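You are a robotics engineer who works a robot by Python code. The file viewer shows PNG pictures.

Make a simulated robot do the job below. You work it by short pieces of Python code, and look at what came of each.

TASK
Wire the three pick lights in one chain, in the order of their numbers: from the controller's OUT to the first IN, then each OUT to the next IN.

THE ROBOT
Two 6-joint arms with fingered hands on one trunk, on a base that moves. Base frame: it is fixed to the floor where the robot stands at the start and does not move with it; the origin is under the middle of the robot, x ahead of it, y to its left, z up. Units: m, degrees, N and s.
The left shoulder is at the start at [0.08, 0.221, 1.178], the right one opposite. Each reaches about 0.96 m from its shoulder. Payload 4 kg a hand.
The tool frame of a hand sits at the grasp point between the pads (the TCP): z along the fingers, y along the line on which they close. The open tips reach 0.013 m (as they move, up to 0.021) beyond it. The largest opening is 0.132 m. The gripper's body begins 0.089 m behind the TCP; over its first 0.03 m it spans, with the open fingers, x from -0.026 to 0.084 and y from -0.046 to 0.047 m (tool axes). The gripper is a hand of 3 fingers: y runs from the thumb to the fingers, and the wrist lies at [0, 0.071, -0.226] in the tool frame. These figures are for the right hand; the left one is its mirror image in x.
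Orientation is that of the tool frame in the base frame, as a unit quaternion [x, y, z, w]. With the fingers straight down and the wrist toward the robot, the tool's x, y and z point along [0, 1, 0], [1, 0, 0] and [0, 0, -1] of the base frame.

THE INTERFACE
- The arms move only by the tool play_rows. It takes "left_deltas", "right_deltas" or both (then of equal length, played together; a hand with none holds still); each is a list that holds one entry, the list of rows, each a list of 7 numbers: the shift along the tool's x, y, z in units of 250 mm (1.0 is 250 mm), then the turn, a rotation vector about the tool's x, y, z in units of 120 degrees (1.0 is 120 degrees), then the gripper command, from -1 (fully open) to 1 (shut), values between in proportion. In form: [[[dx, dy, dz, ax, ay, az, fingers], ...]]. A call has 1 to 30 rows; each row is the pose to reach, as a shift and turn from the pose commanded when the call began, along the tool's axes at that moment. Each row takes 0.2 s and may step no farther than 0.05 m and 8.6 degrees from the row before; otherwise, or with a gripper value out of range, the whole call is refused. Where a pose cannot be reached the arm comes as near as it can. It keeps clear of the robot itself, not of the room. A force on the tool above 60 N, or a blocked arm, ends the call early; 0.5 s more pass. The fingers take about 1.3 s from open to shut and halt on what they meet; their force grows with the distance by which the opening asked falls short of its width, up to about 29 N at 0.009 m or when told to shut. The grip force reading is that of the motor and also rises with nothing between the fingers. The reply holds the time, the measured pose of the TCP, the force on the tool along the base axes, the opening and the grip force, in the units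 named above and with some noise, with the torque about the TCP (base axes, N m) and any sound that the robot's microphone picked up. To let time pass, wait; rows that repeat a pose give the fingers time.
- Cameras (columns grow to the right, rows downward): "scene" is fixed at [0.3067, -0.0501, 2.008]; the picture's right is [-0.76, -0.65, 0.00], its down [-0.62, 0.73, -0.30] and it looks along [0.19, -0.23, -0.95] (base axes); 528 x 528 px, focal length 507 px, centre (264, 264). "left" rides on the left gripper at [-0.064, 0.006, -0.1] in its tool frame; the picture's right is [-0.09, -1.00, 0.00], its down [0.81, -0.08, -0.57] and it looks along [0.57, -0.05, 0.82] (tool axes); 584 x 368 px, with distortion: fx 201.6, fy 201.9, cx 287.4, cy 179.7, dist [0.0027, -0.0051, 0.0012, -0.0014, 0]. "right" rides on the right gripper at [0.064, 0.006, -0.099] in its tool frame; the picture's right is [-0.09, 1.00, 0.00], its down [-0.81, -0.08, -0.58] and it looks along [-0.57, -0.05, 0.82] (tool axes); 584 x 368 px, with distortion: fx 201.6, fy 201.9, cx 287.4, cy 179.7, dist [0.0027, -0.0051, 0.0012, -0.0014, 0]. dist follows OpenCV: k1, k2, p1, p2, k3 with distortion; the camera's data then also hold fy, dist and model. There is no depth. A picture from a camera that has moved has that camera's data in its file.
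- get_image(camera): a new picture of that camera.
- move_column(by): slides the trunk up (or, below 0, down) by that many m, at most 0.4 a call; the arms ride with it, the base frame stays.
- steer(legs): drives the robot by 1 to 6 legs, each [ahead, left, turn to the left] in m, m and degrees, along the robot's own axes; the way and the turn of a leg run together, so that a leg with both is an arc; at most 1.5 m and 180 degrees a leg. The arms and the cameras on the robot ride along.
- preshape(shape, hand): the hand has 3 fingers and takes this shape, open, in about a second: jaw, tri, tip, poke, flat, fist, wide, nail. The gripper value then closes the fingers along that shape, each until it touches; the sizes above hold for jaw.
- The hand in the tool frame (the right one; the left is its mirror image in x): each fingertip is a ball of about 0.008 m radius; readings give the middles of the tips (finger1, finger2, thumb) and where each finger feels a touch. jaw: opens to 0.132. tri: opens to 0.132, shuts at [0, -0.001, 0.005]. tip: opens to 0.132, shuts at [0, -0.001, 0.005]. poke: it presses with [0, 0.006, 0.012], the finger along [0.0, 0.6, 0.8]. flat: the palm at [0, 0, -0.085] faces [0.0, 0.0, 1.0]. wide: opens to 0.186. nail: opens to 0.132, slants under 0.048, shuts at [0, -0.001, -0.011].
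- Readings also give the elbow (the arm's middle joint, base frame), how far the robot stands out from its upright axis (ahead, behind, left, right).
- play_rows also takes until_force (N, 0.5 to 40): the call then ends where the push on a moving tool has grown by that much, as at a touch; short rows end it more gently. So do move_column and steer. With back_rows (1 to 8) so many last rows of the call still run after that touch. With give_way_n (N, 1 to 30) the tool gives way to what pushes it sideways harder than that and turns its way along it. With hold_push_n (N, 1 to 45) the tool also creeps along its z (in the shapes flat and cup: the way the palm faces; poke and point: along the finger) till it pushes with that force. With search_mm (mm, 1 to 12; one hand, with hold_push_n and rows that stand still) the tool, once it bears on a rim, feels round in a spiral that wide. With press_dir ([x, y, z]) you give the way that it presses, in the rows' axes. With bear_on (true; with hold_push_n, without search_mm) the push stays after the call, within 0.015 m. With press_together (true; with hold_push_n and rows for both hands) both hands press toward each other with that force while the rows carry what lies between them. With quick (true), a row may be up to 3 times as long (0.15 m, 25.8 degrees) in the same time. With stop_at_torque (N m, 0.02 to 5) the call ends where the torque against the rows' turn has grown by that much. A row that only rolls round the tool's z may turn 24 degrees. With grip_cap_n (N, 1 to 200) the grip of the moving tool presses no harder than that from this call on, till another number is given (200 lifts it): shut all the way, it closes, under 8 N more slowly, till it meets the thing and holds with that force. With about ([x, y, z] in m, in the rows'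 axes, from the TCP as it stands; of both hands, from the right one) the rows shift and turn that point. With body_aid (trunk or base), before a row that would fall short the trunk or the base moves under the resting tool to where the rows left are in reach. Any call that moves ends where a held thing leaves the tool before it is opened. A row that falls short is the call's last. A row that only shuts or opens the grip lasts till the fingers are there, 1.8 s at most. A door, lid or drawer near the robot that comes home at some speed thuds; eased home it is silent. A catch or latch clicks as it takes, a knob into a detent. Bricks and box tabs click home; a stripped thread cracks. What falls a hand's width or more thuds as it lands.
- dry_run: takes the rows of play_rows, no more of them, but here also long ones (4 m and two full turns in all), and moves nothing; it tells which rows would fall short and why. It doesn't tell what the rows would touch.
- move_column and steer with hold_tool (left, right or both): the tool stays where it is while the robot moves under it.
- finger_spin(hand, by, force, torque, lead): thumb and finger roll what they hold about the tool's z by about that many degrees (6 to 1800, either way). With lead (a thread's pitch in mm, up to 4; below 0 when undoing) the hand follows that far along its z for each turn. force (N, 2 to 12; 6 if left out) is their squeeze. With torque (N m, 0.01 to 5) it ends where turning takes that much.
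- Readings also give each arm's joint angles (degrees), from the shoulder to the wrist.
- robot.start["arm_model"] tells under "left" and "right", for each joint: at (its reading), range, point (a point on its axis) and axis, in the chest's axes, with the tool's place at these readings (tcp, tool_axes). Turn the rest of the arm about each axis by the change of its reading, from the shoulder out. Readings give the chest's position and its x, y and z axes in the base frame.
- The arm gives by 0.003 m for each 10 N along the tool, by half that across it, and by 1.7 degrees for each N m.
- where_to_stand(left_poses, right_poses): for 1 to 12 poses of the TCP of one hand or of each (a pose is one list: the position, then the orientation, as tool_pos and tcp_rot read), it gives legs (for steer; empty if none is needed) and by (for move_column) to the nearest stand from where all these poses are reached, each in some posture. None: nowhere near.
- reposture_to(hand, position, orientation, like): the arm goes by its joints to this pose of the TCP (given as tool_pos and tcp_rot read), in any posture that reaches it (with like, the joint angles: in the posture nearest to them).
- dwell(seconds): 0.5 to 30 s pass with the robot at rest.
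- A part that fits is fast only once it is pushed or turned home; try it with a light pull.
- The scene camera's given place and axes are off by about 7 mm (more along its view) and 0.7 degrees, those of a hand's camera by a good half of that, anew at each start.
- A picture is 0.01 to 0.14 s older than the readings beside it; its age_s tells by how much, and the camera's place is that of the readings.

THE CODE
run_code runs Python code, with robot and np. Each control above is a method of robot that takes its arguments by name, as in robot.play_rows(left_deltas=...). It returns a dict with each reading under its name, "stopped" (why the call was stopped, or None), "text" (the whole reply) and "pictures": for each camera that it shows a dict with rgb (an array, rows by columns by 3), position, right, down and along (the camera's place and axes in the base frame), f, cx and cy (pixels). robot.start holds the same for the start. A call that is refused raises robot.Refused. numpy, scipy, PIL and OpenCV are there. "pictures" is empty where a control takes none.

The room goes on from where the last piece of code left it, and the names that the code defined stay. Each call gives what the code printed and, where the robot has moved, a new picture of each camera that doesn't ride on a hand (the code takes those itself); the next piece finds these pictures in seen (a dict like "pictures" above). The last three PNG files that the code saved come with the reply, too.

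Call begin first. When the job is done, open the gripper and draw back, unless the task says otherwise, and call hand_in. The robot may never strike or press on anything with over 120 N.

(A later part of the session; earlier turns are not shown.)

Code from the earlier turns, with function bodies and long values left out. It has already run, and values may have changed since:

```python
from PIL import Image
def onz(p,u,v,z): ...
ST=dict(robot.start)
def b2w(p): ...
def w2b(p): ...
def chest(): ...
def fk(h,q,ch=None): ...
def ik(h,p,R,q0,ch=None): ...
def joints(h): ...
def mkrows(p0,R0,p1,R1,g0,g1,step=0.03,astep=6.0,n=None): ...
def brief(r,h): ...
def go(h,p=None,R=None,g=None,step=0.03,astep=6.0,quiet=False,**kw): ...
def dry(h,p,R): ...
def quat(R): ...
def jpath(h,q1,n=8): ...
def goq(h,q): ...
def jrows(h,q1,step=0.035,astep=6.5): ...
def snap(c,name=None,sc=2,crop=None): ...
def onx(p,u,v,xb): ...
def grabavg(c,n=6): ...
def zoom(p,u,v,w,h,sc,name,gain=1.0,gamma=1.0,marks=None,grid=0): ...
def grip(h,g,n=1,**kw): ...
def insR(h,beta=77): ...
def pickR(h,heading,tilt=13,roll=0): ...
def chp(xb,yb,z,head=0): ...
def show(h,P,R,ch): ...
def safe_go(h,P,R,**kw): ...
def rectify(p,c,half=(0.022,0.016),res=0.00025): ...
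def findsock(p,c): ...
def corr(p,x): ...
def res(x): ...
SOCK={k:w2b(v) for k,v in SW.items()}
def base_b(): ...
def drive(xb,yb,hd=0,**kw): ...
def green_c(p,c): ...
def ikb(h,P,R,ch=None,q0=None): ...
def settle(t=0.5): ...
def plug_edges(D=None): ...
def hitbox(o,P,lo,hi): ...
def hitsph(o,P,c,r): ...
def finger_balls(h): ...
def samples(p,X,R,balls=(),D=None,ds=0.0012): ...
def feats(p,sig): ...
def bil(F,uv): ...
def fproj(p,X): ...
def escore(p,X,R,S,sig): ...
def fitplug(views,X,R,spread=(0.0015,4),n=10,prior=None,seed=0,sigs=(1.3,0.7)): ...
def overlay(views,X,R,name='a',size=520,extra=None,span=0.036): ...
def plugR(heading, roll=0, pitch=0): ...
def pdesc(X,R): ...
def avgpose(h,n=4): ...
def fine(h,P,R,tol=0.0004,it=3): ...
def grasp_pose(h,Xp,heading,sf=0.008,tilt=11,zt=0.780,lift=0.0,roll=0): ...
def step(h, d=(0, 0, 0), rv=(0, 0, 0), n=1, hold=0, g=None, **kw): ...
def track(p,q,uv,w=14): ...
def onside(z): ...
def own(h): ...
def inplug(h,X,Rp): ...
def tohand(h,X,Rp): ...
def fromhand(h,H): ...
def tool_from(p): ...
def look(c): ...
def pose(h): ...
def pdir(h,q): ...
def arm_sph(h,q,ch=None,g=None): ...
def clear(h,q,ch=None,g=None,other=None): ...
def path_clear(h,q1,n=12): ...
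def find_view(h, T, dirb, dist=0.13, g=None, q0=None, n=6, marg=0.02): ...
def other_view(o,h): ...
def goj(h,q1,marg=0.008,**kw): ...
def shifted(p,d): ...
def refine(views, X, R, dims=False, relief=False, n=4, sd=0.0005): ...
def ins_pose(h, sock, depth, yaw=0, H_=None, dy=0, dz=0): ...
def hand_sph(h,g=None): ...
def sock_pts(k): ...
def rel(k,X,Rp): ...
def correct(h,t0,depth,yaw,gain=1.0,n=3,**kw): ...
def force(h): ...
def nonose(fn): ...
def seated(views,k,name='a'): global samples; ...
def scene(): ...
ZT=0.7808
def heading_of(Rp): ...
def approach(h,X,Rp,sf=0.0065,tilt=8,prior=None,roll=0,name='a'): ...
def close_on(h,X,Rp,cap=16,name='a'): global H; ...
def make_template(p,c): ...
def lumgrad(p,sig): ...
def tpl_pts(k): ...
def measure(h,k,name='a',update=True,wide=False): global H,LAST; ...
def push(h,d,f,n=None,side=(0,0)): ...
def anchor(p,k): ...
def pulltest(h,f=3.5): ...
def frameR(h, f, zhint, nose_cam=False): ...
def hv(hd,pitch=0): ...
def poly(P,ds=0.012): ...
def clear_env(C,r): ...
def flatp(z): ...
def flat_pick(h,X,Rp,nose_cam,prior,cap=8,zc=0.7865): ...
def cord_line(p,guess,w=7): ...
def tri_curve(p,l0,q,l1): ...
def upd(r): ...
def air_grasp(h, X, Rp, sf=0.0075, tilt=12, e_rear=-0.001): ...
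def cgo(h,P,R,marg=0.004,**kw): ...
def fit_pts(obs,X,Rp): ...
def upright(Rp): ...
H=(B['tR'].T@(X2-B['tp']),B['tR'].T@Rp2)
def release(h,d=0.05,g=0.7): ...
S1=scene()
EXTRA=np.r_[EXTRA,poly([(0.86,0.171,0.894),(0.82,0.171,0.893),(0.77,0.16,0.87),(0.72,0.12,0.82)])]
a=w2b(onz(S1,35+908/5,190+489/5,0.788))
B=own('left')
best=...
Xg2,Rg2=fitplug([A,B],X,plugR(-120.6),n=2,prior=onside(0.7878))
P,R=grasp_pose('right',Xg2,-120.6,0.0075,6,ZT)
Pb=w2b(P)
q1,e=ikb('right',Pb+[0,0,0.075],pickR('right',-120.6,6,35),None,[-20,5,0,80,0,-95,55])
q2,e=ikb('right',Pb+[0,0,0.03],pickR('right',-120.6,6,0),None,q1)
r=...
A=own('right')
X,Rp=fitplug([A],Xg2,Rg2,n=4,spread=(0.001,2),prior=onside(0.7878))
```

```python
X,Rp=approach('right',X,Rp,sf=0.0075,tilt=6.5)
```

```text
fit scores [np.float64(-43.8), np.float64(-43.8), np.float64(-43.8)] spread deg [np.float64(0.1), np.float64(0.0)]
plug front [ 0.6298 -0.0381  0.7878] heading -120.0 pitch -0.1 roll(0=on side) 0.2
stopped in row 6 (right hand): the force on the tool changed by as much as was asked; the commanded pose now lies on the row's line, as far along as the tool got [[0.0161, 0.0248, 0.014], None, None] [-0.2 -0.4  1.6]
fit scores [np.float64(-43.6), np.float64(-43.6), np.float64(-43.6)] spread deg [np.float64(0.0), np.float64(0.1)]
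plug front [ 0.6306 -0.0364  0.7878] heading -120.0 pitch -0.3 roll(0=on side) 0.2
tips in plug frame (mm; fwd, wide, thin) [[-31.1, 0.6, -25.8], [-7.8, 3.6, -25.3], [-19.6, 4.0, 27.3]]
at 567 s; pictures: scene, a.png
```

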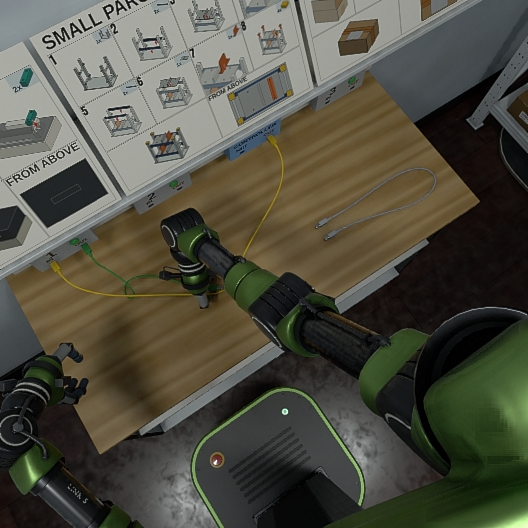

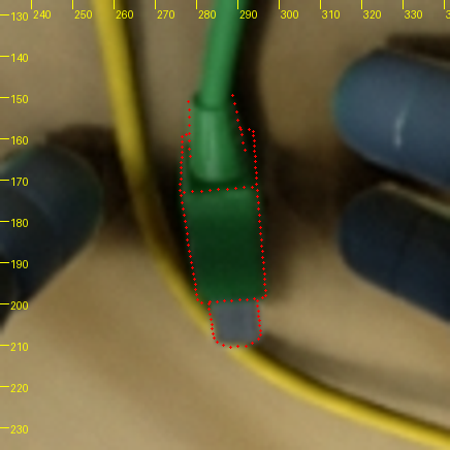

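```python
def close_on(h,X,Rp,cap=12,name='a',lift=0.025):
    global H
    r=grip(h,1.0,grip_cap_n=6);A=own(h)
    r=grip(h,1.0,n=3,grip_cap_n=cap);settle();B=own(h)
    X2,Rp2=fitplug([B],X,Rp,n=5,spread=(0.0007,3),prior=lambda a,b:((a[2]-X[2])/0.0007)**2+(np.degrees(np.arcsin(b[2,0]))/2)**2);pdesc(X2,Rp2);inplug(h,X2,Rp2)
    H=(B['tR'].T@(X2-B['tp']),B['tR'].T@Rp2)
    r=step(h,(0,0,lift),n=5,until_force=4);settle();C=own(h);print(r['stopped'],ST.get(h+'_touch'),ST[h+'_gripper_width'],ST[h+'_finger_force'])
    ims=[]
    for p in(A,B,C):
        overlay([p],p['tp']+p['tR']@H[0],p['tR']@H[1],size=450,name=name,span=0.036);ims.append(np.array(Image.open(name+'.png')))
    Image.fromarray(np.hstack(ims)).save(name+'.png')
step('right',(0,0,-0.0007))
close_on('right',X,Rp)
```

```text
right g 1.0 w 0.0077 gf 6.6 tips [[0.0116, 0.0129, 0.0054], [-0.0115, 0.014, 0.0053], [-0.0004, -0.0103, 0.0042]] F [ 1.7 -0.9  2. ] None ['right_touch: [[0.0126, 0.0086, 0.0086], [-0.0112, 0.0079, 0.0043], [-0.0015, -0.0025, 0.0038]]']
right g 1.0 w 0.007 gf 12.3 tips [[0.0116, 0.0129, 0.0054], [-0.0115, 0.014, 0.0053], [0.0003, -0.0096, 0.0026]] F [0.  0.3 1.4] None ['right_touch: [[0.0131, 0.0071, 0.0079], [-0.0113, 0.0082, 0.0048], [-0.0001, -0.0031, 0.004]]']
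fit scores [np.float64(-36.7), np.float64(-30.0), np.float64(-29.9), np.float64(-29.8), np.float64(-29.8)] spread deg [np.float64(0.6), np.float64(0.5), np.float64(0.7)]
plug front [ 0.6309 -0.0396  0.7879] heading -124.9 pitch 0.4 roll(0=on side) -9.1
tips in plug frame (mm; fwd, wide, thin) [[-34.7, 3.3, -9.7], [-11.9, 6.3, -12.4], [-21.8, 3.8, 12.1]]
None [[0.0102, 0.0066, 0.0073], [-0.0106, 0.0082, 0.0042], [-0.0011, -0.0019, 0.0034]] 0.0068 11.8
at 573 s; pictures: scene, a.png
```

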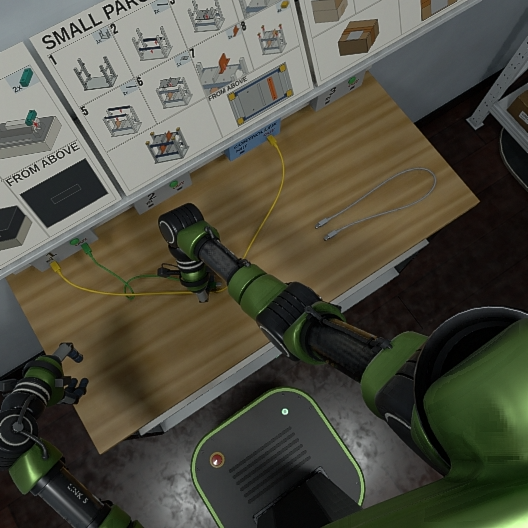

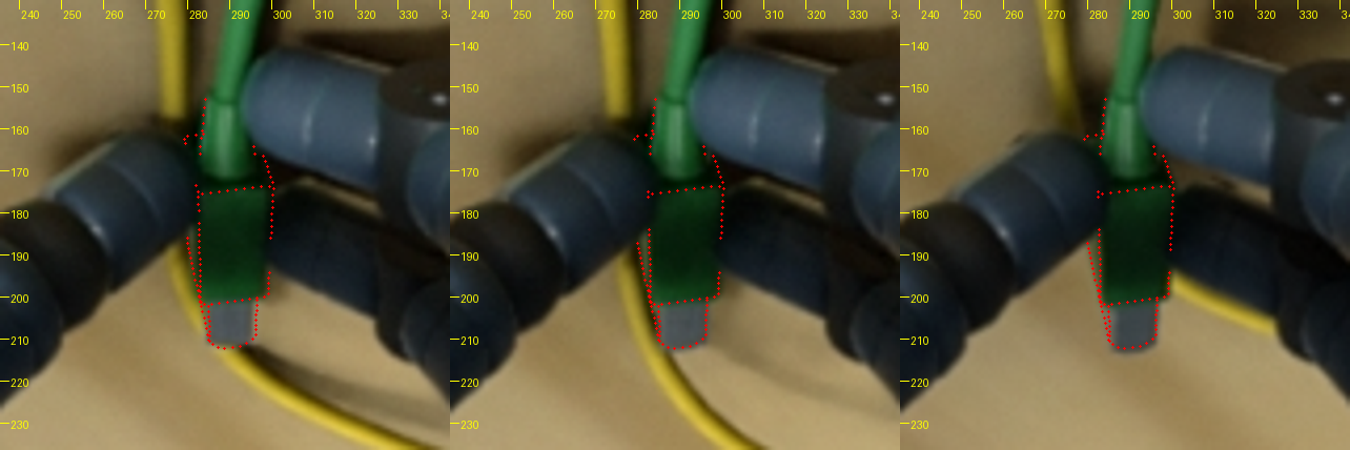

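```python
q=joints('right');r=True
for P_,hd,ro in[(Pb+[0,0,0.08],-120,45),((0.68,-0.08,0.905),-105,85),((0.70,-0.10,0.91),-60,90)]:
    q,e=ikb('right',P_,pickR('right',hd,6,ro),None,q);print(q.round(0),e)
    if r: r=goj('right',q,step=0.02,astep=4)
settle();A=own('right');overlay([A],*fromhand('right',H),size=400,span=0.036)
S1=scene();zoom(S1,165,265,260,150,4,'b',gain=1.3,grid=20)
```

```text
[-27.   2.   0.  86.  -7. -89.  62.] 4.1415868630683e-09
right t 575.9 pos_b [ 0.6411 -0.0225  0.8775] F_b [ 0.7  0.4 -0.8] w 0.0068 gf 12.1 q [-26.7, 1.5, 0.0, 86.7, -6.4, -89.5, 61.7] stopped: None
  > right joints allow a turn about the tool's z of: [100.0, -250.0]
[-25.  -9.   0.  82. -44. -48.  70.] 1.1049890333076525e-14
right t 578.8 pos_b [ 0.6793 -0.0808  0.9027] F_b [ 0.4 -0.3 -0.7] w 0.0068 gf 11.7 q [-24.7, -9.7, 0.0, 82.1, -44.3, -47.1, 69.6] stopped: None
  > right joints allow a turn about the tool's z of: [200.0, -210.0]
[ 14.  -9.   0.  79.  49. -37. -69.] 1.1080045426442582e-08
right t 582.5 pos_b [ 0.7008 -0.1002  0.9103] F_b [ 0.2 -0.3 -0.7] w 0.0068 gf 11.9 q [13.8, -8.9, 0.0, 79.0, 49.8, -37.5, -69.1] stopped: None
  > right joints allow a turn about the tool's z of: [130.0, -40.0]
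b origin 35 190 scale 4
at 583 s; pictures: scene, a.png, b.png
```

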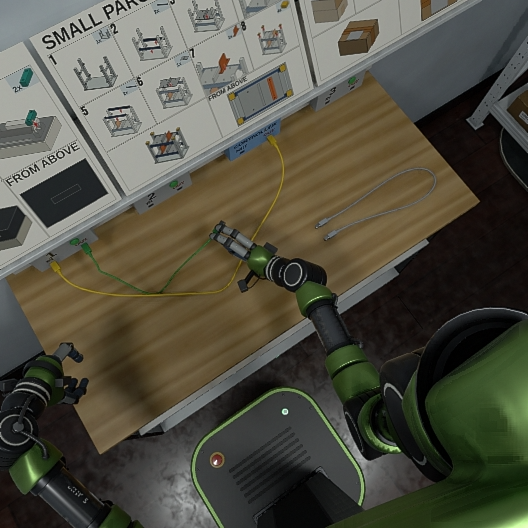

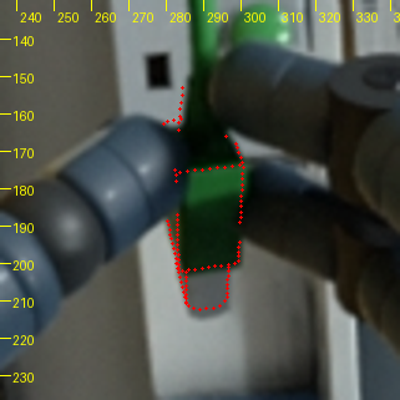

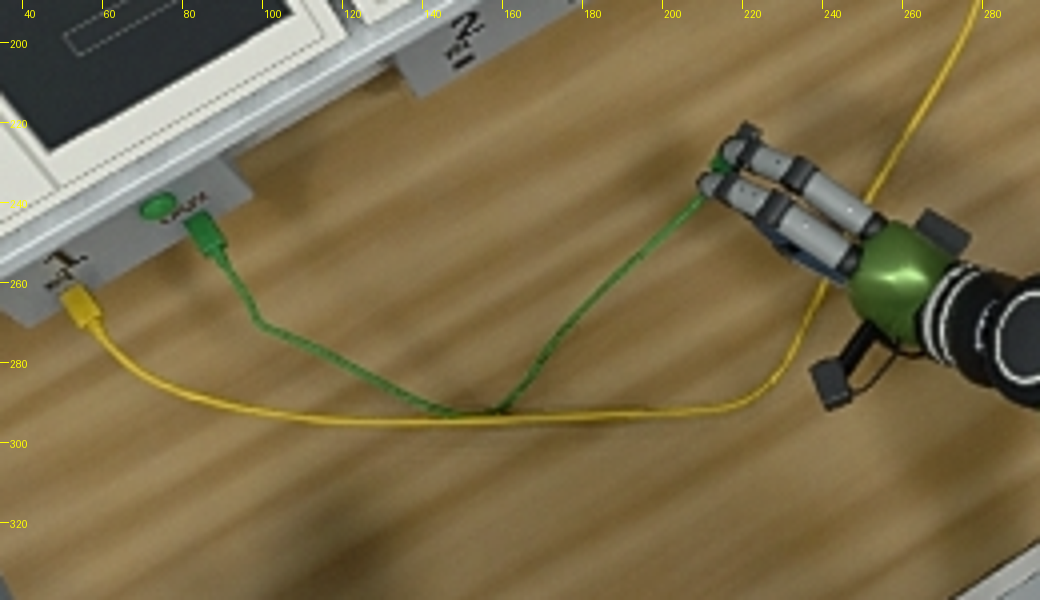

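```python
EXTRA=np.r_[poly([(0.86,-0.3485,0.894),(0.82,-0.348,0.893),(0.77,-0.325,0.872),(0.72,-0.26,0.83)]),poly([(0.86,0.251,0.894),(0.82,0.25,0.893),(0.77,0.215,0.87),(0.72,0.12,0.82)]),poly([(0.86,0.171,0.894),(0.82,0.171,0.893),(0.77,0.165,0.87),(0.72,0.09,0.81)])]
r=upd(robot.move_column(by=-0.21,hold_tool='both'));brief(r,'left')
drive(0.135,-0.04,hold_tool='right')
P,R=ins_pose('right','2in',-0.06,dy=-0.03,dz=0.01);q2,e=ik('right',P,R,[0,20,0,70,45,-80,-80]);print(q2.round(0),e,w2b(R.T).round(2))
r=goj('right',q2,step=0.02,astep=4)
P,R=ins_pose('right','2in',-0.03)
if r: r=cgo('right',P,R,step=0.012,astep=3,until_force=6)
grip('left',0.7)
qv=find_view('left',SOCK['2in']+[-0.015,0,0],(-0.35,0.45,0.85),0.13,n=10)
p,Rr,_=fk('left',qv);print(w2b(p).round(3),w2b(Rr[:,2]).round(2))
```

```text
left t 586.9 pos_b [0.5896 0.2964 0.9806] F_b [ 0.   0.2 -0.6] w 0.0299 gf 0.1 q [13.4, 3.9, 0.0, 139.3, -138.5, 99.8, -19.7] stopped: None
base (array([ 0.1347, -0.0404]), 0.6499999999999986) None stands out [0.588, 0.29, 0.346, 0.306] chest z 1.2988
[  3.  22.   0.  69.  60. -84. -90.] 1.139563078184637e-09 [[-0.99  0.12 -0.07]
 [-0.09 -0.16  0.98]
 [ 0.11  0.98  0.17]]
NOT MOVED, clearance [0.0071 0.2125]
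left g 0.7 w 0.0209 gf 0.0 tips [[-0.0124, 0.017, 0.005], [0.0118, 0.0177, 0.0049], [0.0001, -0.0198, 0.0031]] F [-0.   0.4 -0.6] None ['right_touch: [[0.0109, 0.0072, 0.0067], [-0.0113, 0.0089, 0.0039], [-0.0011, -0.0024, 0.0042]]']
view [ -13.   22.    0.   98. -151.   74.  -36.] cost 0.01 cam rel [-0.044  0.057  0.108] clear [0.024 0.087] path [0.024 0.087]
[ 0.778 -0.01   0.9  ] [ 0.2  -0.15 -0.97]
at 591 s; pictures: scene
```

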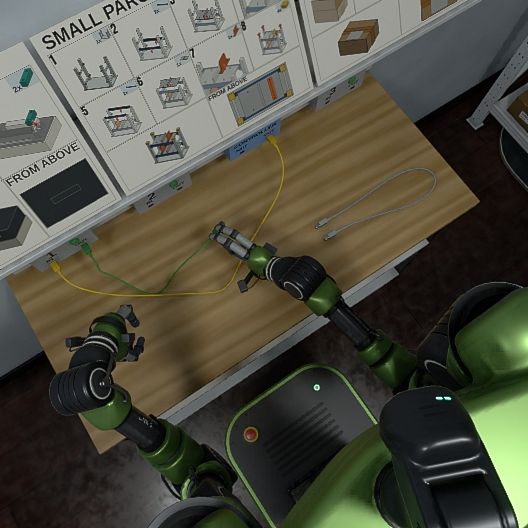

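```python
P,R=ins_pose('right','2in',-0.07,dy=0.0,dz=0.035);q2,e=ik('right',P,R,[0,20,0,70,45,-80,-80]);print(q2.round(0),e,path_clear('right',q2))
r=goj('right',q2,step=0.02,astep=4)
P,R=ins_pose('right','2in',-0.03)
if r: r=cgo('right',P,R,step=0.012,astep=3,until_force=6)
print(clear('right',joints('right')))
qv=find_view('left',SOCK['2in']+[-0.02,0,0],(-0.35,0.45,0.85),0.13,n=10)
p,Rr,_=fk('left',qv);print(w2b(p).round(3),w2b(Rr[:,2]).round(2))
```

```text
[ -1.  20.   0.  76.  59. -84. -84.] 4.68088917402318e-13 [0.0267 0.1897]
right t 595.2 pos_b [ 0.755  -0.0155  0.9255] F_b [ 0.5 -0.9 -0.3] w 0.0068 gf 12.8 q [-0.6, 19.4, 0.0, 77.0, 58.6, -84.0, -84.2] stopped: None
  > right joints allow a turn about the tool's z of: [60.0, -70.0]
right t 597.9 pos_b [ 0.7966 -0.0177  0.8916] F_b [0.6 0.1 0.6] w 0.0068 gf 11.9 q [-0.4, 27.4, 0.0, 59.2, 59.6, -79.5, -92.5] stopped: None
  > right joints allow a turn about the tool's z of: [50.0, -70.0]
(np.float64(0.03659484514754522), np.float64(0.22774071732814807))
view [  -6.   13.    0.  102. -148.   82. -115.] cost 0.31 cam rel [-0.063  0.074  0.106] clear [0.024 0.03 ] path [0.016 0.03 ]
[0.814 0.087 0.887] [ 0.74  0.04 -0.67]
at 598 s; pictures: scene
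```

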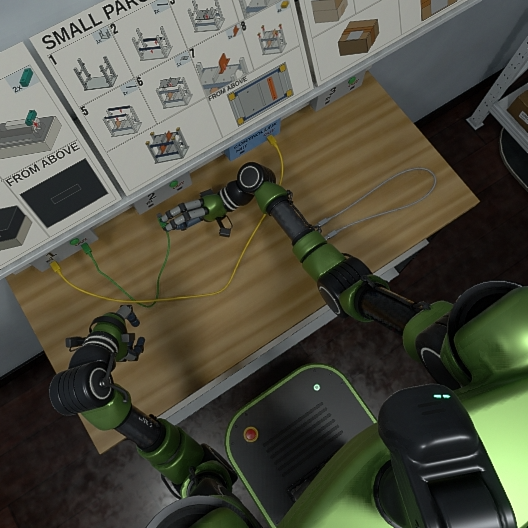

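```python
goj('left',qv,step=0.025)
t0=measure('right','2in',wide=True);inplug('right',*LAST[1:])
Pf,Rf=ins_pose('right','2in',0.0125);qf,e=ik('right',Pf,Rf,joints('right'));print('final z',w2b(Rf[:,2]),qf.round(0),e,w2b(fk('right',qf)[2][5]),clear('right',qf))
```

```text
left t 601.5 pos_b [0.813  0.0864 0.8869] F_b [ 0.2 -0.4  0.5] w 0.0185 gf 0.1 q [-5.7, 12.9, 0.0, 103.3, -147.8, 82.6, -114.7] stopped: None
  > left joints allow a turn about the tool's z of: [30.0, -80.0]
  anchor right [-0.4  1.2  1.2] score 153
  anchor left [ 0.6 -0.1  0.3] score 84
by own camera:  tip-socket mm (depth,left,up) [-29.42  -0.86   1.59] yaw 0.1 pitch -0.2 roll -0.3
fit scores [np.float64(-82.9), np.float64(-82.8), np.float64(-82.8), np.float64(-82.8), np.float64(-82.7)] spread deg [np.float64(0.2), np.float64(0.1), np.float64(0.1)]
refine -76.3 view shifts px [ 0.1 -0.1] 
by both:  tip-socket mm (depth,left,up) [-29.1   -3.95   1.38] yaw -6.1 pitch -0.8 roll -4.0
tips in plug frame (mm; fwd, wide, thin) [[-34.3, 7.2, -6.9], [-10.5, 6.5, -11.3], [-20.6, 4.7, 12.7]]
final z [-0.0018  0.9732  0.2301] [  -0.   52.    0.   12.   67.  -75. -117.] 0.006152393188416042 [ 0.8267 -0.252   0.9111] (np.float64(-0.0103591029910763), np.float64(0.046118177010048396))
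at 602 s; pictures: scene, a.png
```

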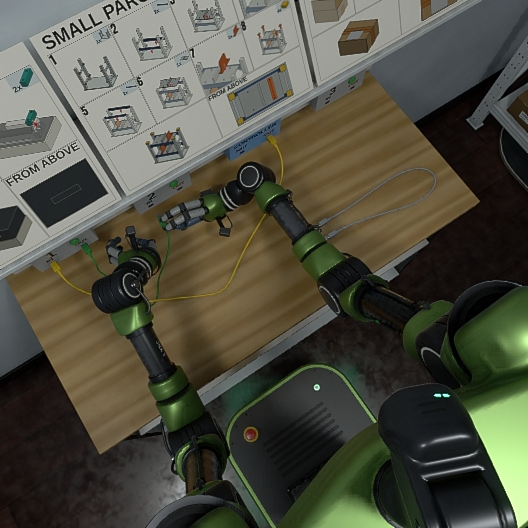

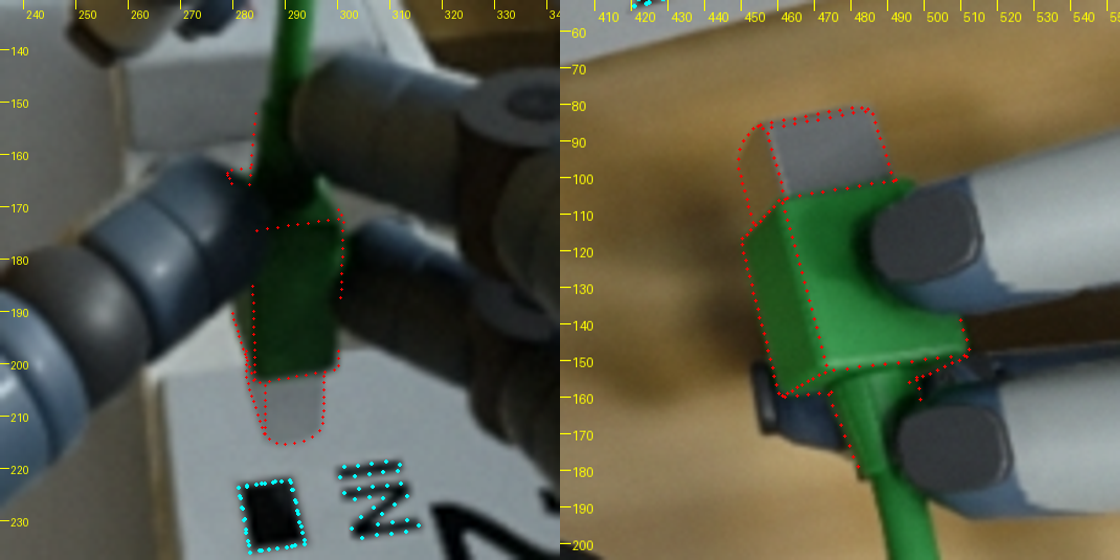

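```python
r=upd(robot.move_column(by=-0.045,hold_tool='both'))
t0=measure('right','2in')
tip,e=t0;correct('right',(tip,np.array([e[0]*0.4,e[1],e[2]])),-0.004,-5.0,n=6)
t0=measure('right','2in');print(clear('right',joints('right')),joints('right'))
```

```text
anchor right [-0.6 -0.2  0.4] score 155
  anchor left [0.4 0.1 0.5] score 84
by own camera:  tip-socket mm (depth,left,up) [-28.79  -4.03   1.37] yaw -6.0 pitch -0.7 roll -3.6
fit scores [np.float64(-83.3), np.float64(-83.2), np.float64(-83.2)] spread deg [np.float64(0.1), np.float64(0.1)]
refine -78.1 view shifts px [ 0.1 -0.1] 
by both:  tip-socket mm (depth,left,up) [-28.83  -3.92   1.52] yaw -5.4 pitch 0.8 roll -4.0
  anchor right [-0.4  0.4  1.9] score 114
  anchor left [0.4 0.1 0.5] score 75
by own camera:  tip-socket mm (depth,left,up) [-4.18 -0.32 -0.65] yaw -5.0 pitch -0.4 roll -2.9
fit scores [np.float64(-79.5), np.float64(-79.5), np.float64(-79.0)] spread deg [np.float64(0.1), np.float64(0.1)]
refine -74.7 view shifts px [ 0.1 -0.2] 
by both:  tip-socket mm (depth,left,up) [-3.85 -0.42 -0.48] yaw -5.3 pitch -0.6 roll -2.3
(np.float64(0.02126219271420427), np.float64(0.03427486368583674)) [ -0.6  32.    0.   57.8  60.7 -81.8 -89.1]
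at 606 s; pictures: scene, a.png
```

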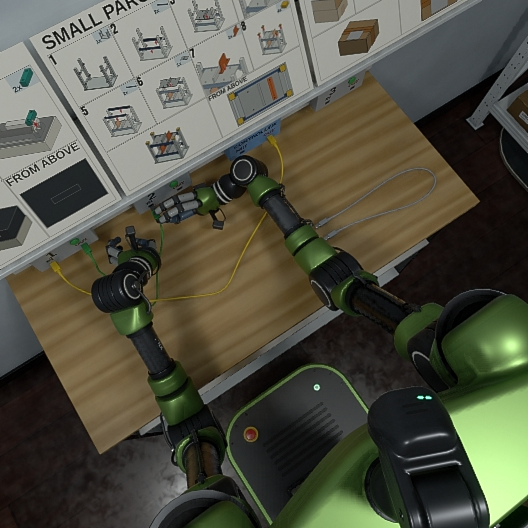

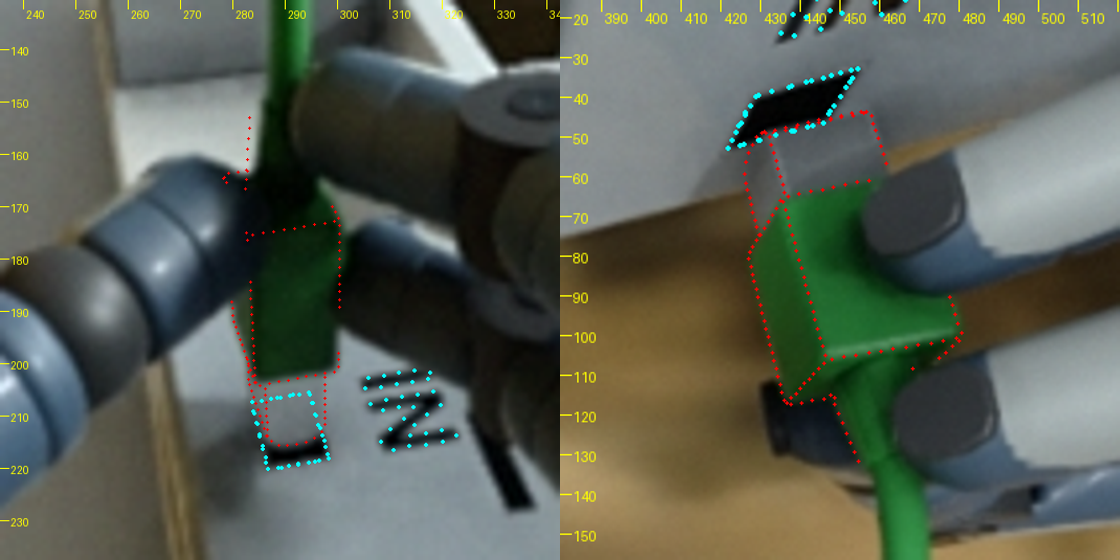

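```python
push('right',0.009,3.5,side=(0.0002,0.0005))
t0=measure('right','2in');print(force('right'),clear('right',joints('right')))
```

```text
right t 608.5 pos_b [ 0.8293 -0.0136  0.8914] F_b [-1.3  1.1 -0.4] w 0.0069 gf 12.0 q [-0.6, 33.5, 0.0, 55.4, 60.8, -81.4, -89.9] stopped: stopped in row 9 (right hand): the force on the tool changed by as much as was asked; the commanded pose now lies on the row's line, as far along as the tool got
  > right joints allow a turn about the tool's z of: [40.0, -70.0] | stopped in row 9 (right hand): the force on the tool changed by as much as was asked; the commanded pose now lies on the row's line, as far along as the tool got
  moved [7.5 0.3 2.3] touch [[0.0112, 0.0066, 0.0076], [-0.0105, 0.0079, 0.0039], [0.0, -0.0024, 0.0042]]
  anchor right [-1.4  0.1  0.3] score 89
  anchor left [0.3 0.2 0.6] score 59
by own camera:  tip-socket mm (depth,left,up) [ 2.66 -0.47  0.23] yaw -5.2 pitch -0.6 roll -2.3
fit scores [np.float64(-71.6), np.float64(-69.3), np.float64(-67.9)] spread deg [np.float64(0.1), np.float64(0.2)]
refine -65.6 view shifts px [ 0. -0.] 
by both:  tip-socket mm (depth,left,up) [2.12 0.12 0.05] yaw -5.3 pitch -2.0 roll -1.7
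[-0.1  1.3  0. ] (np.float64(0.01431847223862238), np.float64(0.03798592632148575))
at 610 s; pictures: scene, a.png
```

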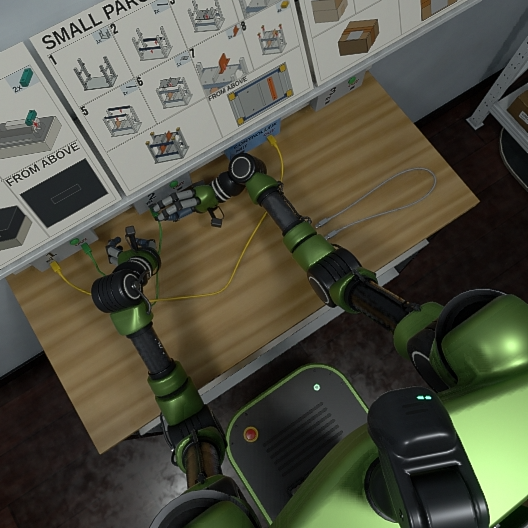

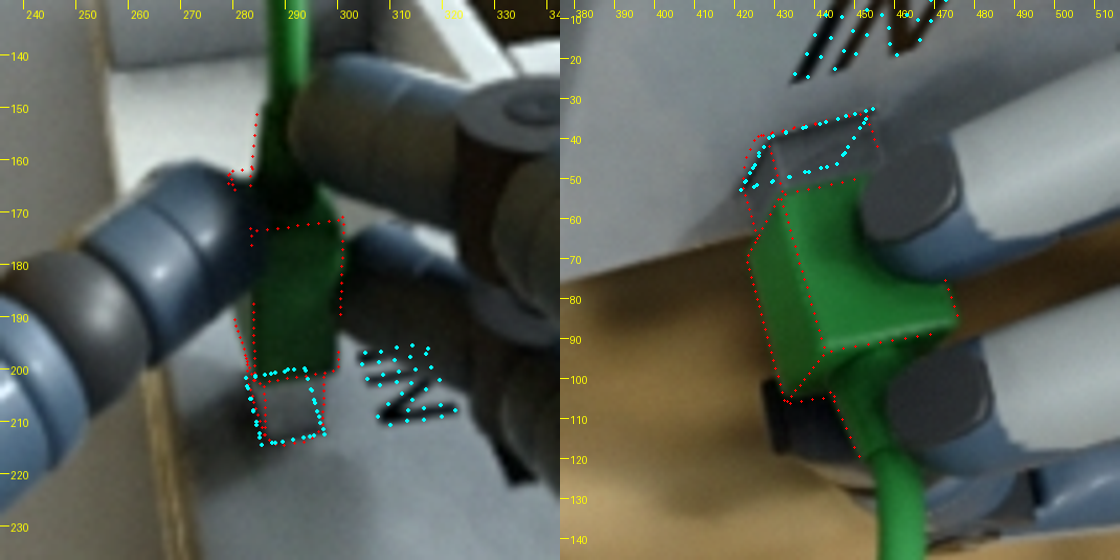

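```python
grip('right',1.0,n=2,grip_cap_n=9)
r=step('right',(0.0015,-0.0005,0),n=2,until_force=6)
r=step('right',(0.003,-0.003,0),(0,0,-3),n=6,until_force=8);brief(r,'right')
t0=measure('right','2in',wide=True);print(force('right'),clear('right',joints('right')));inplug('right',*LAST[1:])
```

```text
right g 1.0 w 0.0061 gf 9.2 tips [[0.0117, 0.0121, 0.0051], [-0.0124, 0.0142, 0.0067], [-0.0004, -0.0086, 0.003]] F [-0.7  0.8  0.4] None ['right_touch: [[0.0112, 0.0067, 0.0081], [-0.0115, 0.0088, 0.004], [-0.001, -0.0024, 0.0053]]']
right t 612.5 pos_b [ 0.8311 -0.0153  0.8909] F_b [-3.3  3.  -0.5] w 0.0062 gf 9.2 q [-0.6, 31.6, 0.0, 58.4, 60.5, -79.3, -87.5] stopped: None
  > right joints allow a turn about the tool's z of: [40.0, -70.0]
  anchor right [-0.7  0.7  0.5] score 88
  anchor left [ 0.9 -0.5 -0. ] score 57
by own camera:  tip-socket mm (depth,left,up) [ 5.   -2.87 -0.28] yaw -8.2 pitch -1.9 roll -1.6
fit scores [np.float64(-63.2), np.float64(-63.0), np.float64(-63.0), np.float64(-63.0), np.float64(-63.0)] spread deg [np.float64(0.1), np.float64(0.2), np.float64(0.7)]
refine -58.2 view shifts px [ 0.1 -0.2] 
by both:  tip-socket mm (depth,left,up) [5.34 0.55 0.68] yaw -3.0 pitch -0.1 roll -0.2
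[-2.9  2.5 -0.5] (np.float64(0.011016225077967965), np.float64(0.041581881162240535))
tips in plug frame (mm; fwd, wide, thin) [[-34.0, 5.9, -8.2], [-10.3, 8.3, -11.5], [-20.7, 5.4, 11.8]]
at 614 s; pictures: scene, a.png
```

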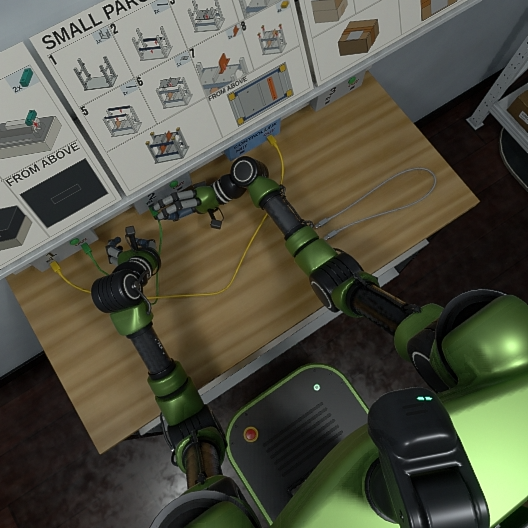

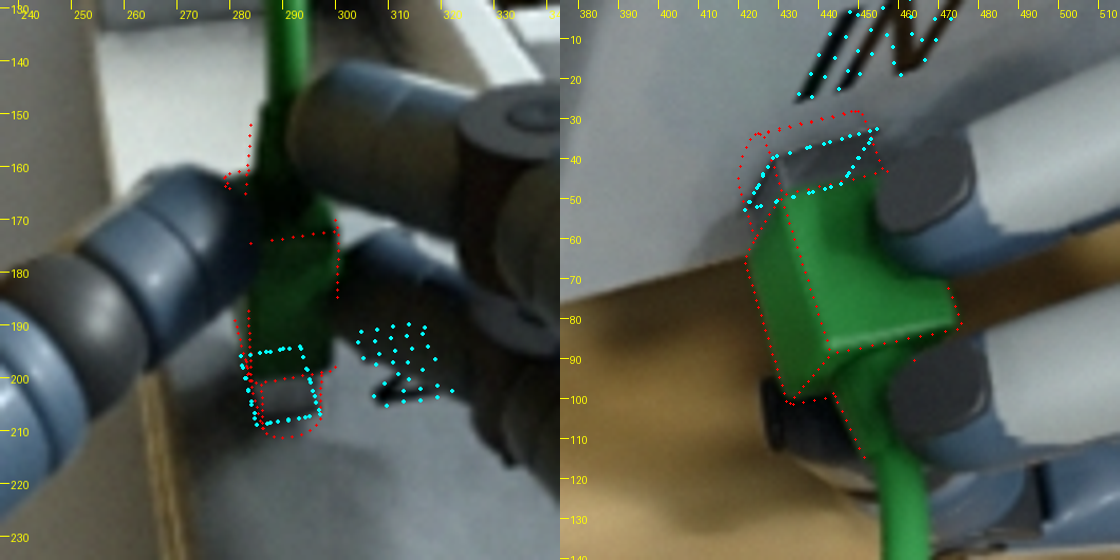

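```python
r=step('right',(0.001,-0.0005,0),(0,0,-2),n=3,until_force=8)
grip('right',1.0,n=2,grip_cap_n=16)
r=push('right',0.009,14)
t0=measure('right','2in');print(force('right'),clear('right',joints('right')));inplug('right',*LAST[1:])
```

```text
right g 1.0 w 0.0069 gf 15.8 tips [[0.0117, 0.0121, 0.0051], [-0.0111, 0.0141, 0.0052], [0.0003, -0.0081, 0.0032]] F [-4.5  2.2 -0.3] None ['right_touch: [[0.0127, 0.0073, 0.0071], [-0.0109, 0.0093, 0.0037], [0.0001, -0.0028, 0.0044]]']
right t 617.5 pos_b [ 0.8386 -0.0166  0.8904] F_b [-11.2   0.8  -1.8] w 0.007 gf 16.3 q [-0.6, 32.2, 0.0, 57.3, 60.4, -77.9, -87.2] stopped: None
  > right joints allow a turn about the tool's z of: [40.0, -70.0] | heard: snap
  moved [ 7.9 -1.5  0.7] touch [[0.0122, 0.0063, 0.0069], [-0.0109, 0.0095, 0.0052], [0.0001, -0.0023, 0.0044]]
  anchor right [-1.8  0.6  0.5] score 73
  anchor left [ 0.4 -0.1  0.4] score 55
by own camera:  tip-socket mm (depth,left,up) [11.86 -1.72  0.18] yaw -4.3 pitch -0.1 roll -0.3
fit scores [np.float64(-56.6), np.float64(-56.4), np.float64(-56.3)] spread deg [np.float64(1.0), np.float64(1.5)]
refine -50.3 view shifts px [ 0.  -0.1] 
by both:  tip-socket mm (depth,left,up) [11.17 -0.44  0.91] yaw -4.2 pitch 0.1 roll -1.2
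[-11.4   0.8  -1.5] (np.float64(0.003430293024189743), np.float64(0.046696792449885234))
tips in plug frame (mm; fwd, wide, thin) [[-32.7, 7.7, -6.3], [-8.0, 9.0, -10.9], [-19.8, 6.0, 12.1]]
at 619 s; pictures: scene, a.png
```

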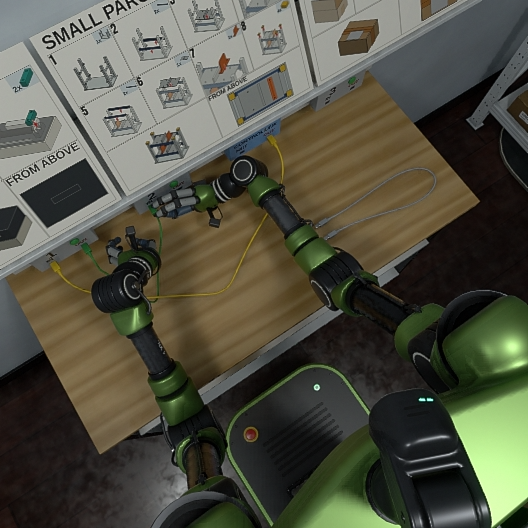

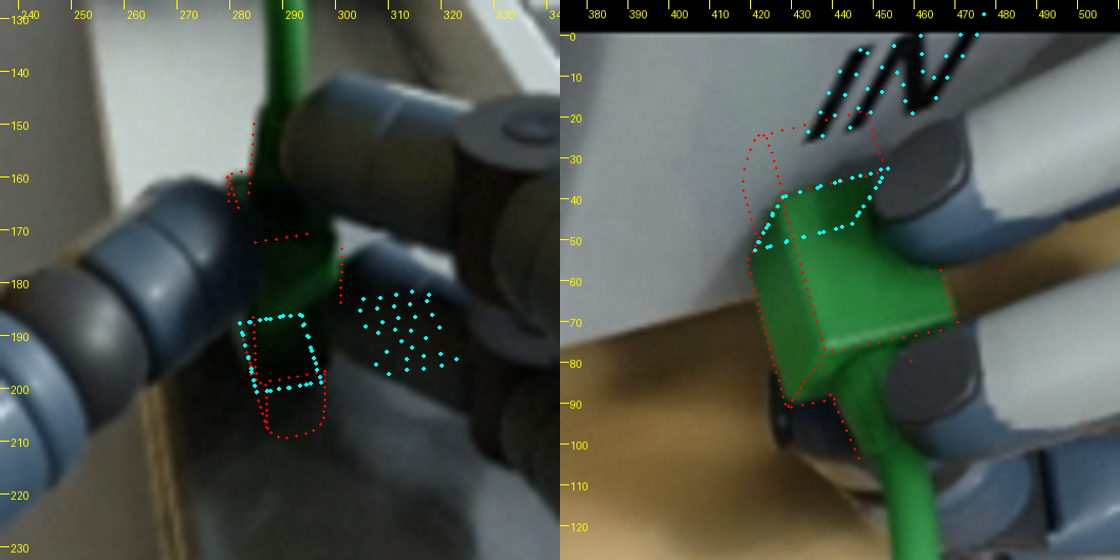

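```python
pulltest('right',3.0);release('right',d=0.028,g=0.66)
V=anchor(look('left'),'2in');A=anchor(look('right'),'2in');seated([V,A],'2in')
step('right',(-0.03,0.0,0.02),n=4,until_force=5);step('right',(-0.04,0.0,0.07),n=6,until_force=5);brief(ST,'right')
step('left',(-0.08,0.0,0.08),n=6,until_force=5);brief(ST,'left')
r=upd(robot.move_column(by=0.17,hold_tool='both'))
goj('left',[15,-5,0,118,-143,85,-35.]);goj('right',[10,-12,0,120,58,-78,45])
S1=scene();zoom(S1,260,230,440,260,3,'b',gain=1.3,grid=40)
```

```text
pull (N, mm): [(-10.3, 0.1), (-8.4, 0.1), (-4.2, 0.1), (-2.3, -0.0), (-0.9, -1.5), (2.0, -1.6), (3.6, -0.5)]
rest [ 3.5  1.  -1.7]
right g 0.66 w 0.0233 gf 0.1 tips [[0.0119, 0.0192, 0.0051], [-0.0131, 0.0198, 0.0052], [-0.0004, -0.0206, 0.0034]] F [ 0.5  1.  -0.4] None []
right t 628.7 pos_b [ 0.8209 -0.0449  0.8858] F_b [ 0.   0.2 -0.4] w 0.0232 gf 0.1 q [2.2, 28.0, 0.0, 63.5, 60.4, -80.9, -86.6] stopped: None
  > right joints allow a turn about the tool's z of: [60.0, -70.0]
  anchor left [ 0.7 -0.3  0.2] score 55
  anchor right [-0.6  0.6  0.1] score 137
fit scores [np.float64(-82.8), np.float64(-82.8), np.float64(-82.8), np.float64(-82.8)] spread deg [np.float64(0.1), np.float64(0.1), np.float64(0.1)]
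refine -82.8 view shifts px [ 0.1 -0.1] 
  tip-socket mm (depth,left,up) [12.23 -0.49 -0.37] yaw -2.4 pitch -0.6 roll -0.7
right t 634.8 pos_b [ 0.7508 -0.0446  0.9756] F_b [-0.1 -0.5 -1. ] w 0.0232 gf 0.0 q [2.5, 17.7, 0.0, 94.2, 59.2, -91.4, -69.1] stopped: None
  > right joints allow a turn about the tool's z of: [50.0, -90.0]
left t 639.8 pos_b [0.7326 0.0858 0.9663] F_b [-0.3  0.4  0. ] w 0.0185 gf 0.0 q [-6.9, 12.6, 0.0, 128.0, -147.9, 102.8, -101.0] stopped: None
  > left joints allow a turn about the tool's z of: [20.0, -70.0]
left t 646.3 pos_b [0.5918 0.1895 0.9331] F_b [-0.9  0.3 -0.2] w 0.0185 gf 0.2 q [14.9, -5.5, 0.0, 119.2, -143.0, 85.2, -34.4] stopped: None
  > left joints allow a turn about the tool's z of: [50.0, -30.0]
right t 650.5 pos_b [ 0.6812 -0.2018  0.9967] F_b [ 0.  -0.7  0.4] w 0.0232 gf 0.0 q [10.7, -12.8, 0.0, 120.4, 58.5, -77.7, 44.1] stopped: None
  > right joints allow a turn about the tool's z of: [90.0, -240.0]
b origin 40 100 scale 3
at 651 s; pictures: scene, a.png, b.png
```

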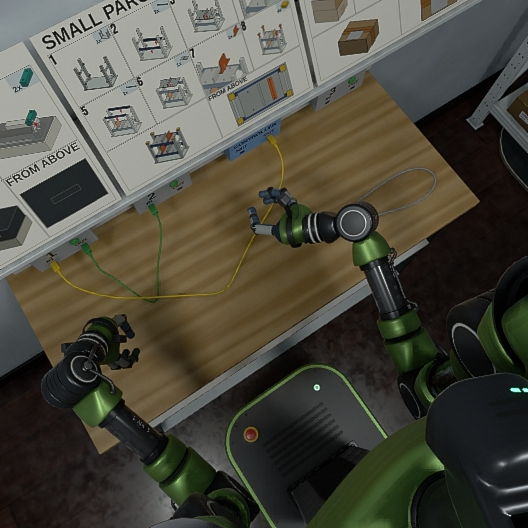

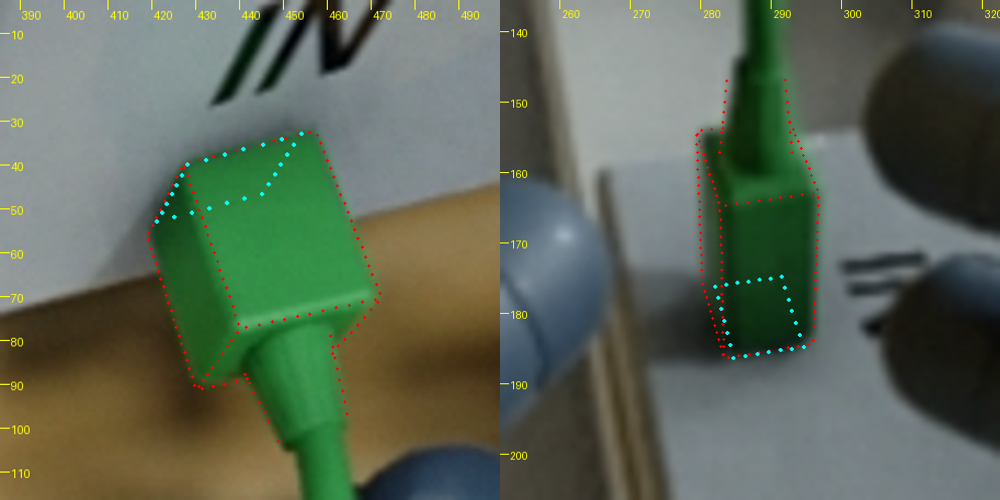

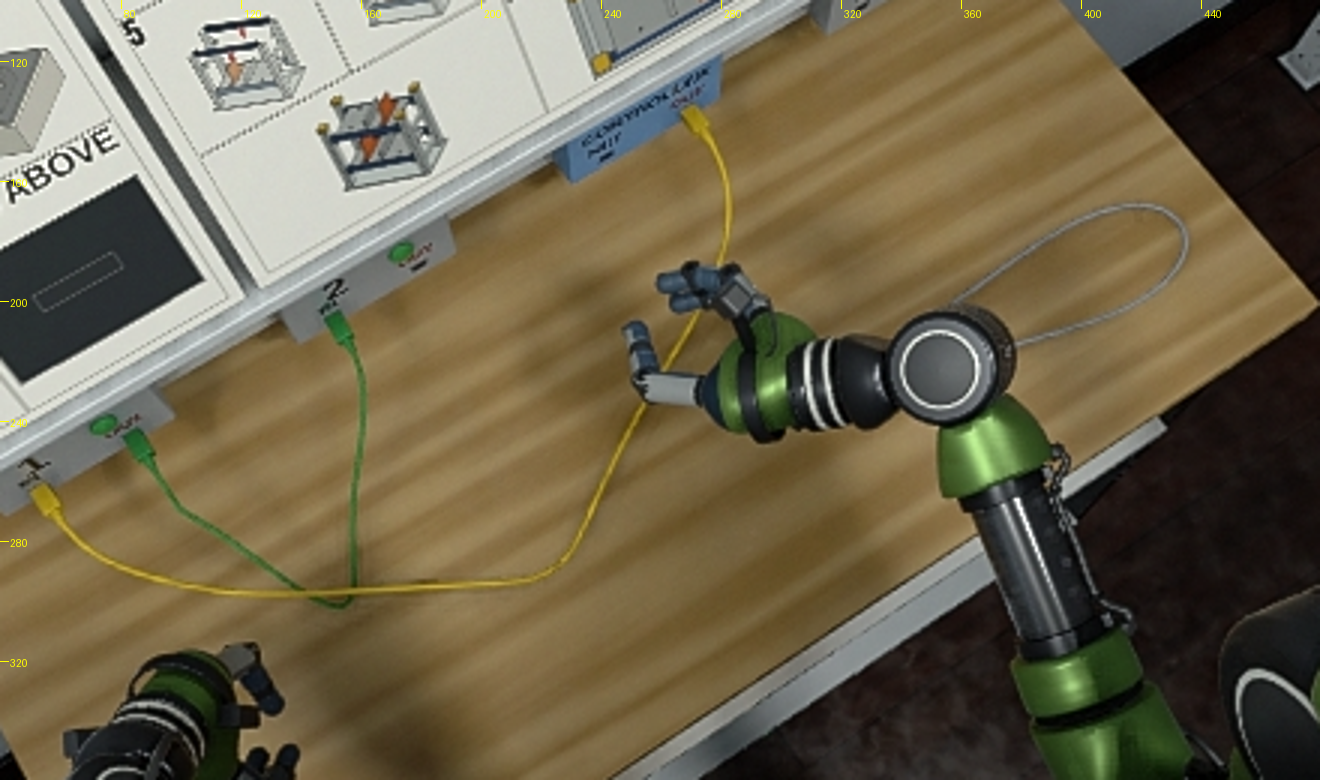

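```python
EXTRA=np.r_[EXTRA,poly([(0.86,-0.008,0.894),(0.82,-0.008,0.893),(0.77,0.01,0.865),(0.70,0.06,0.80)])]
r=upd(robot.move_column(by=1.43-ST['chest position'][2]))
drive(0.125,-0.41)
grip('right',0.58)
a=np.array([0.627,-0.3495,0.7878]);P,R=grasp_pose('right',b2w(a),90,0.007,7,ZT)
q1,e=ik('right',P+[0,0,0.06],R,[-30,20,0,70,-25,-60,-140]);print(q1.round(0),e);jpath('right',q1,5);print(path_clear('right',q1))
```

```text
base (array([ 0.131 , -0.4207]), 0.9499999999999993) None stands out [0.57, 0.29, 0.366, 0.34] chest z 1.433
right g 0.58 w 0.0275 gf 0.0 tips [[0.0122, 0.022, 0.0048], [-0.0113, 0.0206, 0.0057], [-0.0005, -0.0232, 0.0039]] F [-0.  -0.2  0.3] None []
[ -34.    6.    0.   93.  -19.  -63. -139.] 2.026123825379541e-12
  tcp [ 0.67 -0.58  1.01] wrist [ 0.5  -0.69  1.12] elbow [ 0.16 -0.63  1.06]
  tcp [ 0.71 -0.52  1.01] wrist [ 0.53 -0.64  1.11] elbow [ 0.19 -0.64  1.06]
  tcp [ 0.71 -0.44  1.  ] wrist [ 0.55 -0.59  1.1 ] elbow [ 0.21 -0.64  1.06]
  tcp [ 0.67 -0.37  0.95] wrist [ 0.56 -0.53  1.09] elbow [ 0.24 -0.63  1.06]
  tcp [ 0.63 -0.35  0.89] wrist [ 0.57 -0.46  1.09] elbow [ 0.26 -0.61  1.06]
  tcp [ 0.63 -0.37  0.86] wrist [ 0.56 -0.4   1.08] elbow [ 0.27 -0.59  1.06]
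[0.0588 0.1089]
at 655 s; pictures: scene
```

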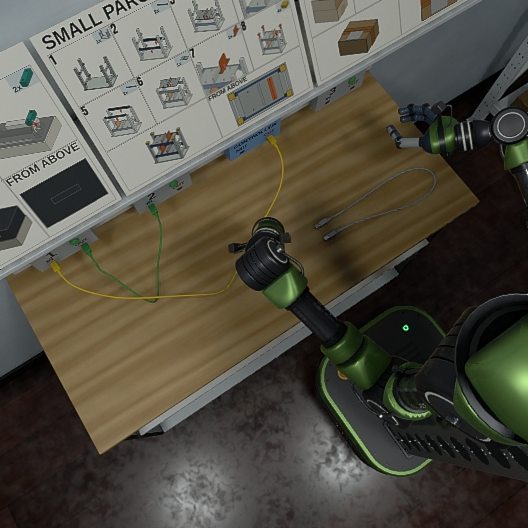

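```python
step('left',(-0.02,0.08,0.02),n=3)
goj('right',q1);settle();A=own('right')
X,Rp=fitplug([A],b2w(a),plugR(90),n=6,spread=(0.0015,2),prior=onside(0.7878));pdesc(X,Rp);overlay([A],X,Rp,size=500,span=0.055)
```

```text
DRY: right hand would fall short: row 29, 30 (row 29: joint 6 at its end (1 is at the shoulder); short by 0.004 m and 107.0 degrees; another posture of the arm reaches the last pose; with body_aid the robot looks for a place from which the rows are in reach)
right fingertips at the last pose, as now bent (base frame): [[0.487, -0.499, 0.887], [0.506, -0.491, 0.9], [0.523, -0.526, 0.877]]
fit scores [np.float64(-11.7), np.float64(-11.6), np.float64(-11.6), np.float64(-11.6), np.float64(-8.9)] spread deg [np.float64(24.1), np.float64(24.0), np.float64(24.1)]
plug front [ 0.6391 -0.3385  0.7878] heading 22.3 pitch -0.0 roll(0=on side) -0.1
at 656 s; pictures: scene, a.png
```

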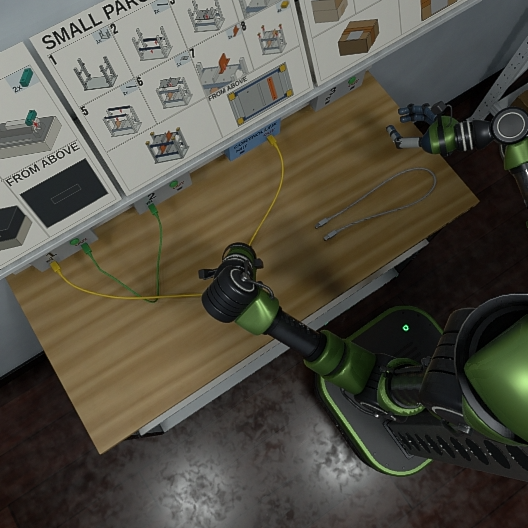

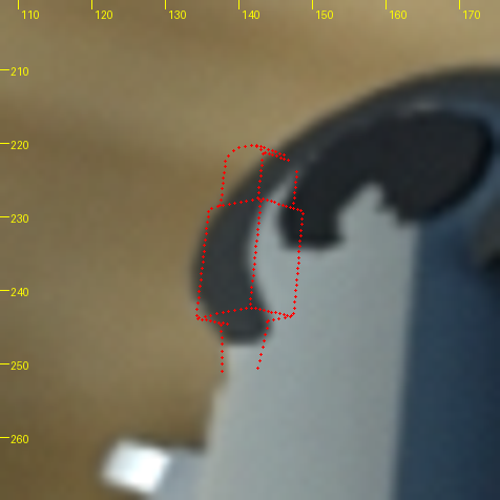

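```python
r=goj('right',(joints('right')+q1)/2)
if r: r=goj('right',q1)
settle();A=own('right')
X,Rp=fitplug([A],b2w(a),plugR(90),n=6,spread=(0.0015,2),prior=onside(0.7878));pdesc(X,Rp);overlay([A],X,Rp,size=500,span=0.055)
```

```text
right t 660.7 pos_b [ 0.6908 -0.4004  0.9794] F_b [-0.6 -0.5  0.1] w 0.0276 gf 0.0 q [-11.5, -3.8, 0.0, 106.9, 20.0, -70.3, -48.0] stopped: None
  > right joints allow a turn about the tool's z of: [250.0, -80.0]
right t 665.2 pos_b [ 0.6259 -0.3696  0.856 ] F_b [-0.3  0.1 -0.2] w 0.0276 gf 0.1 q [-34.1, 5.7, 0.0, 93.4, -19.3, -63.3, -139.2] stopped: None
  > right joints allow a turn about the tool's z of: [90.0, -20.0]
fit scores [np.float64(-28.7), np.float64(-28.7), np.float64(-28.7), np.float64(-28.7), np.float64(-28.7)] spread deg [np.float64(0.0), np.float64(0.0), np.float64(0.0)]
plug front [ 0.625  -0.3519  0.7878] heading 90.0 pitch -0.1 roll(0=on side) 0.1
at 666 s; pictures: scene, a.png
```

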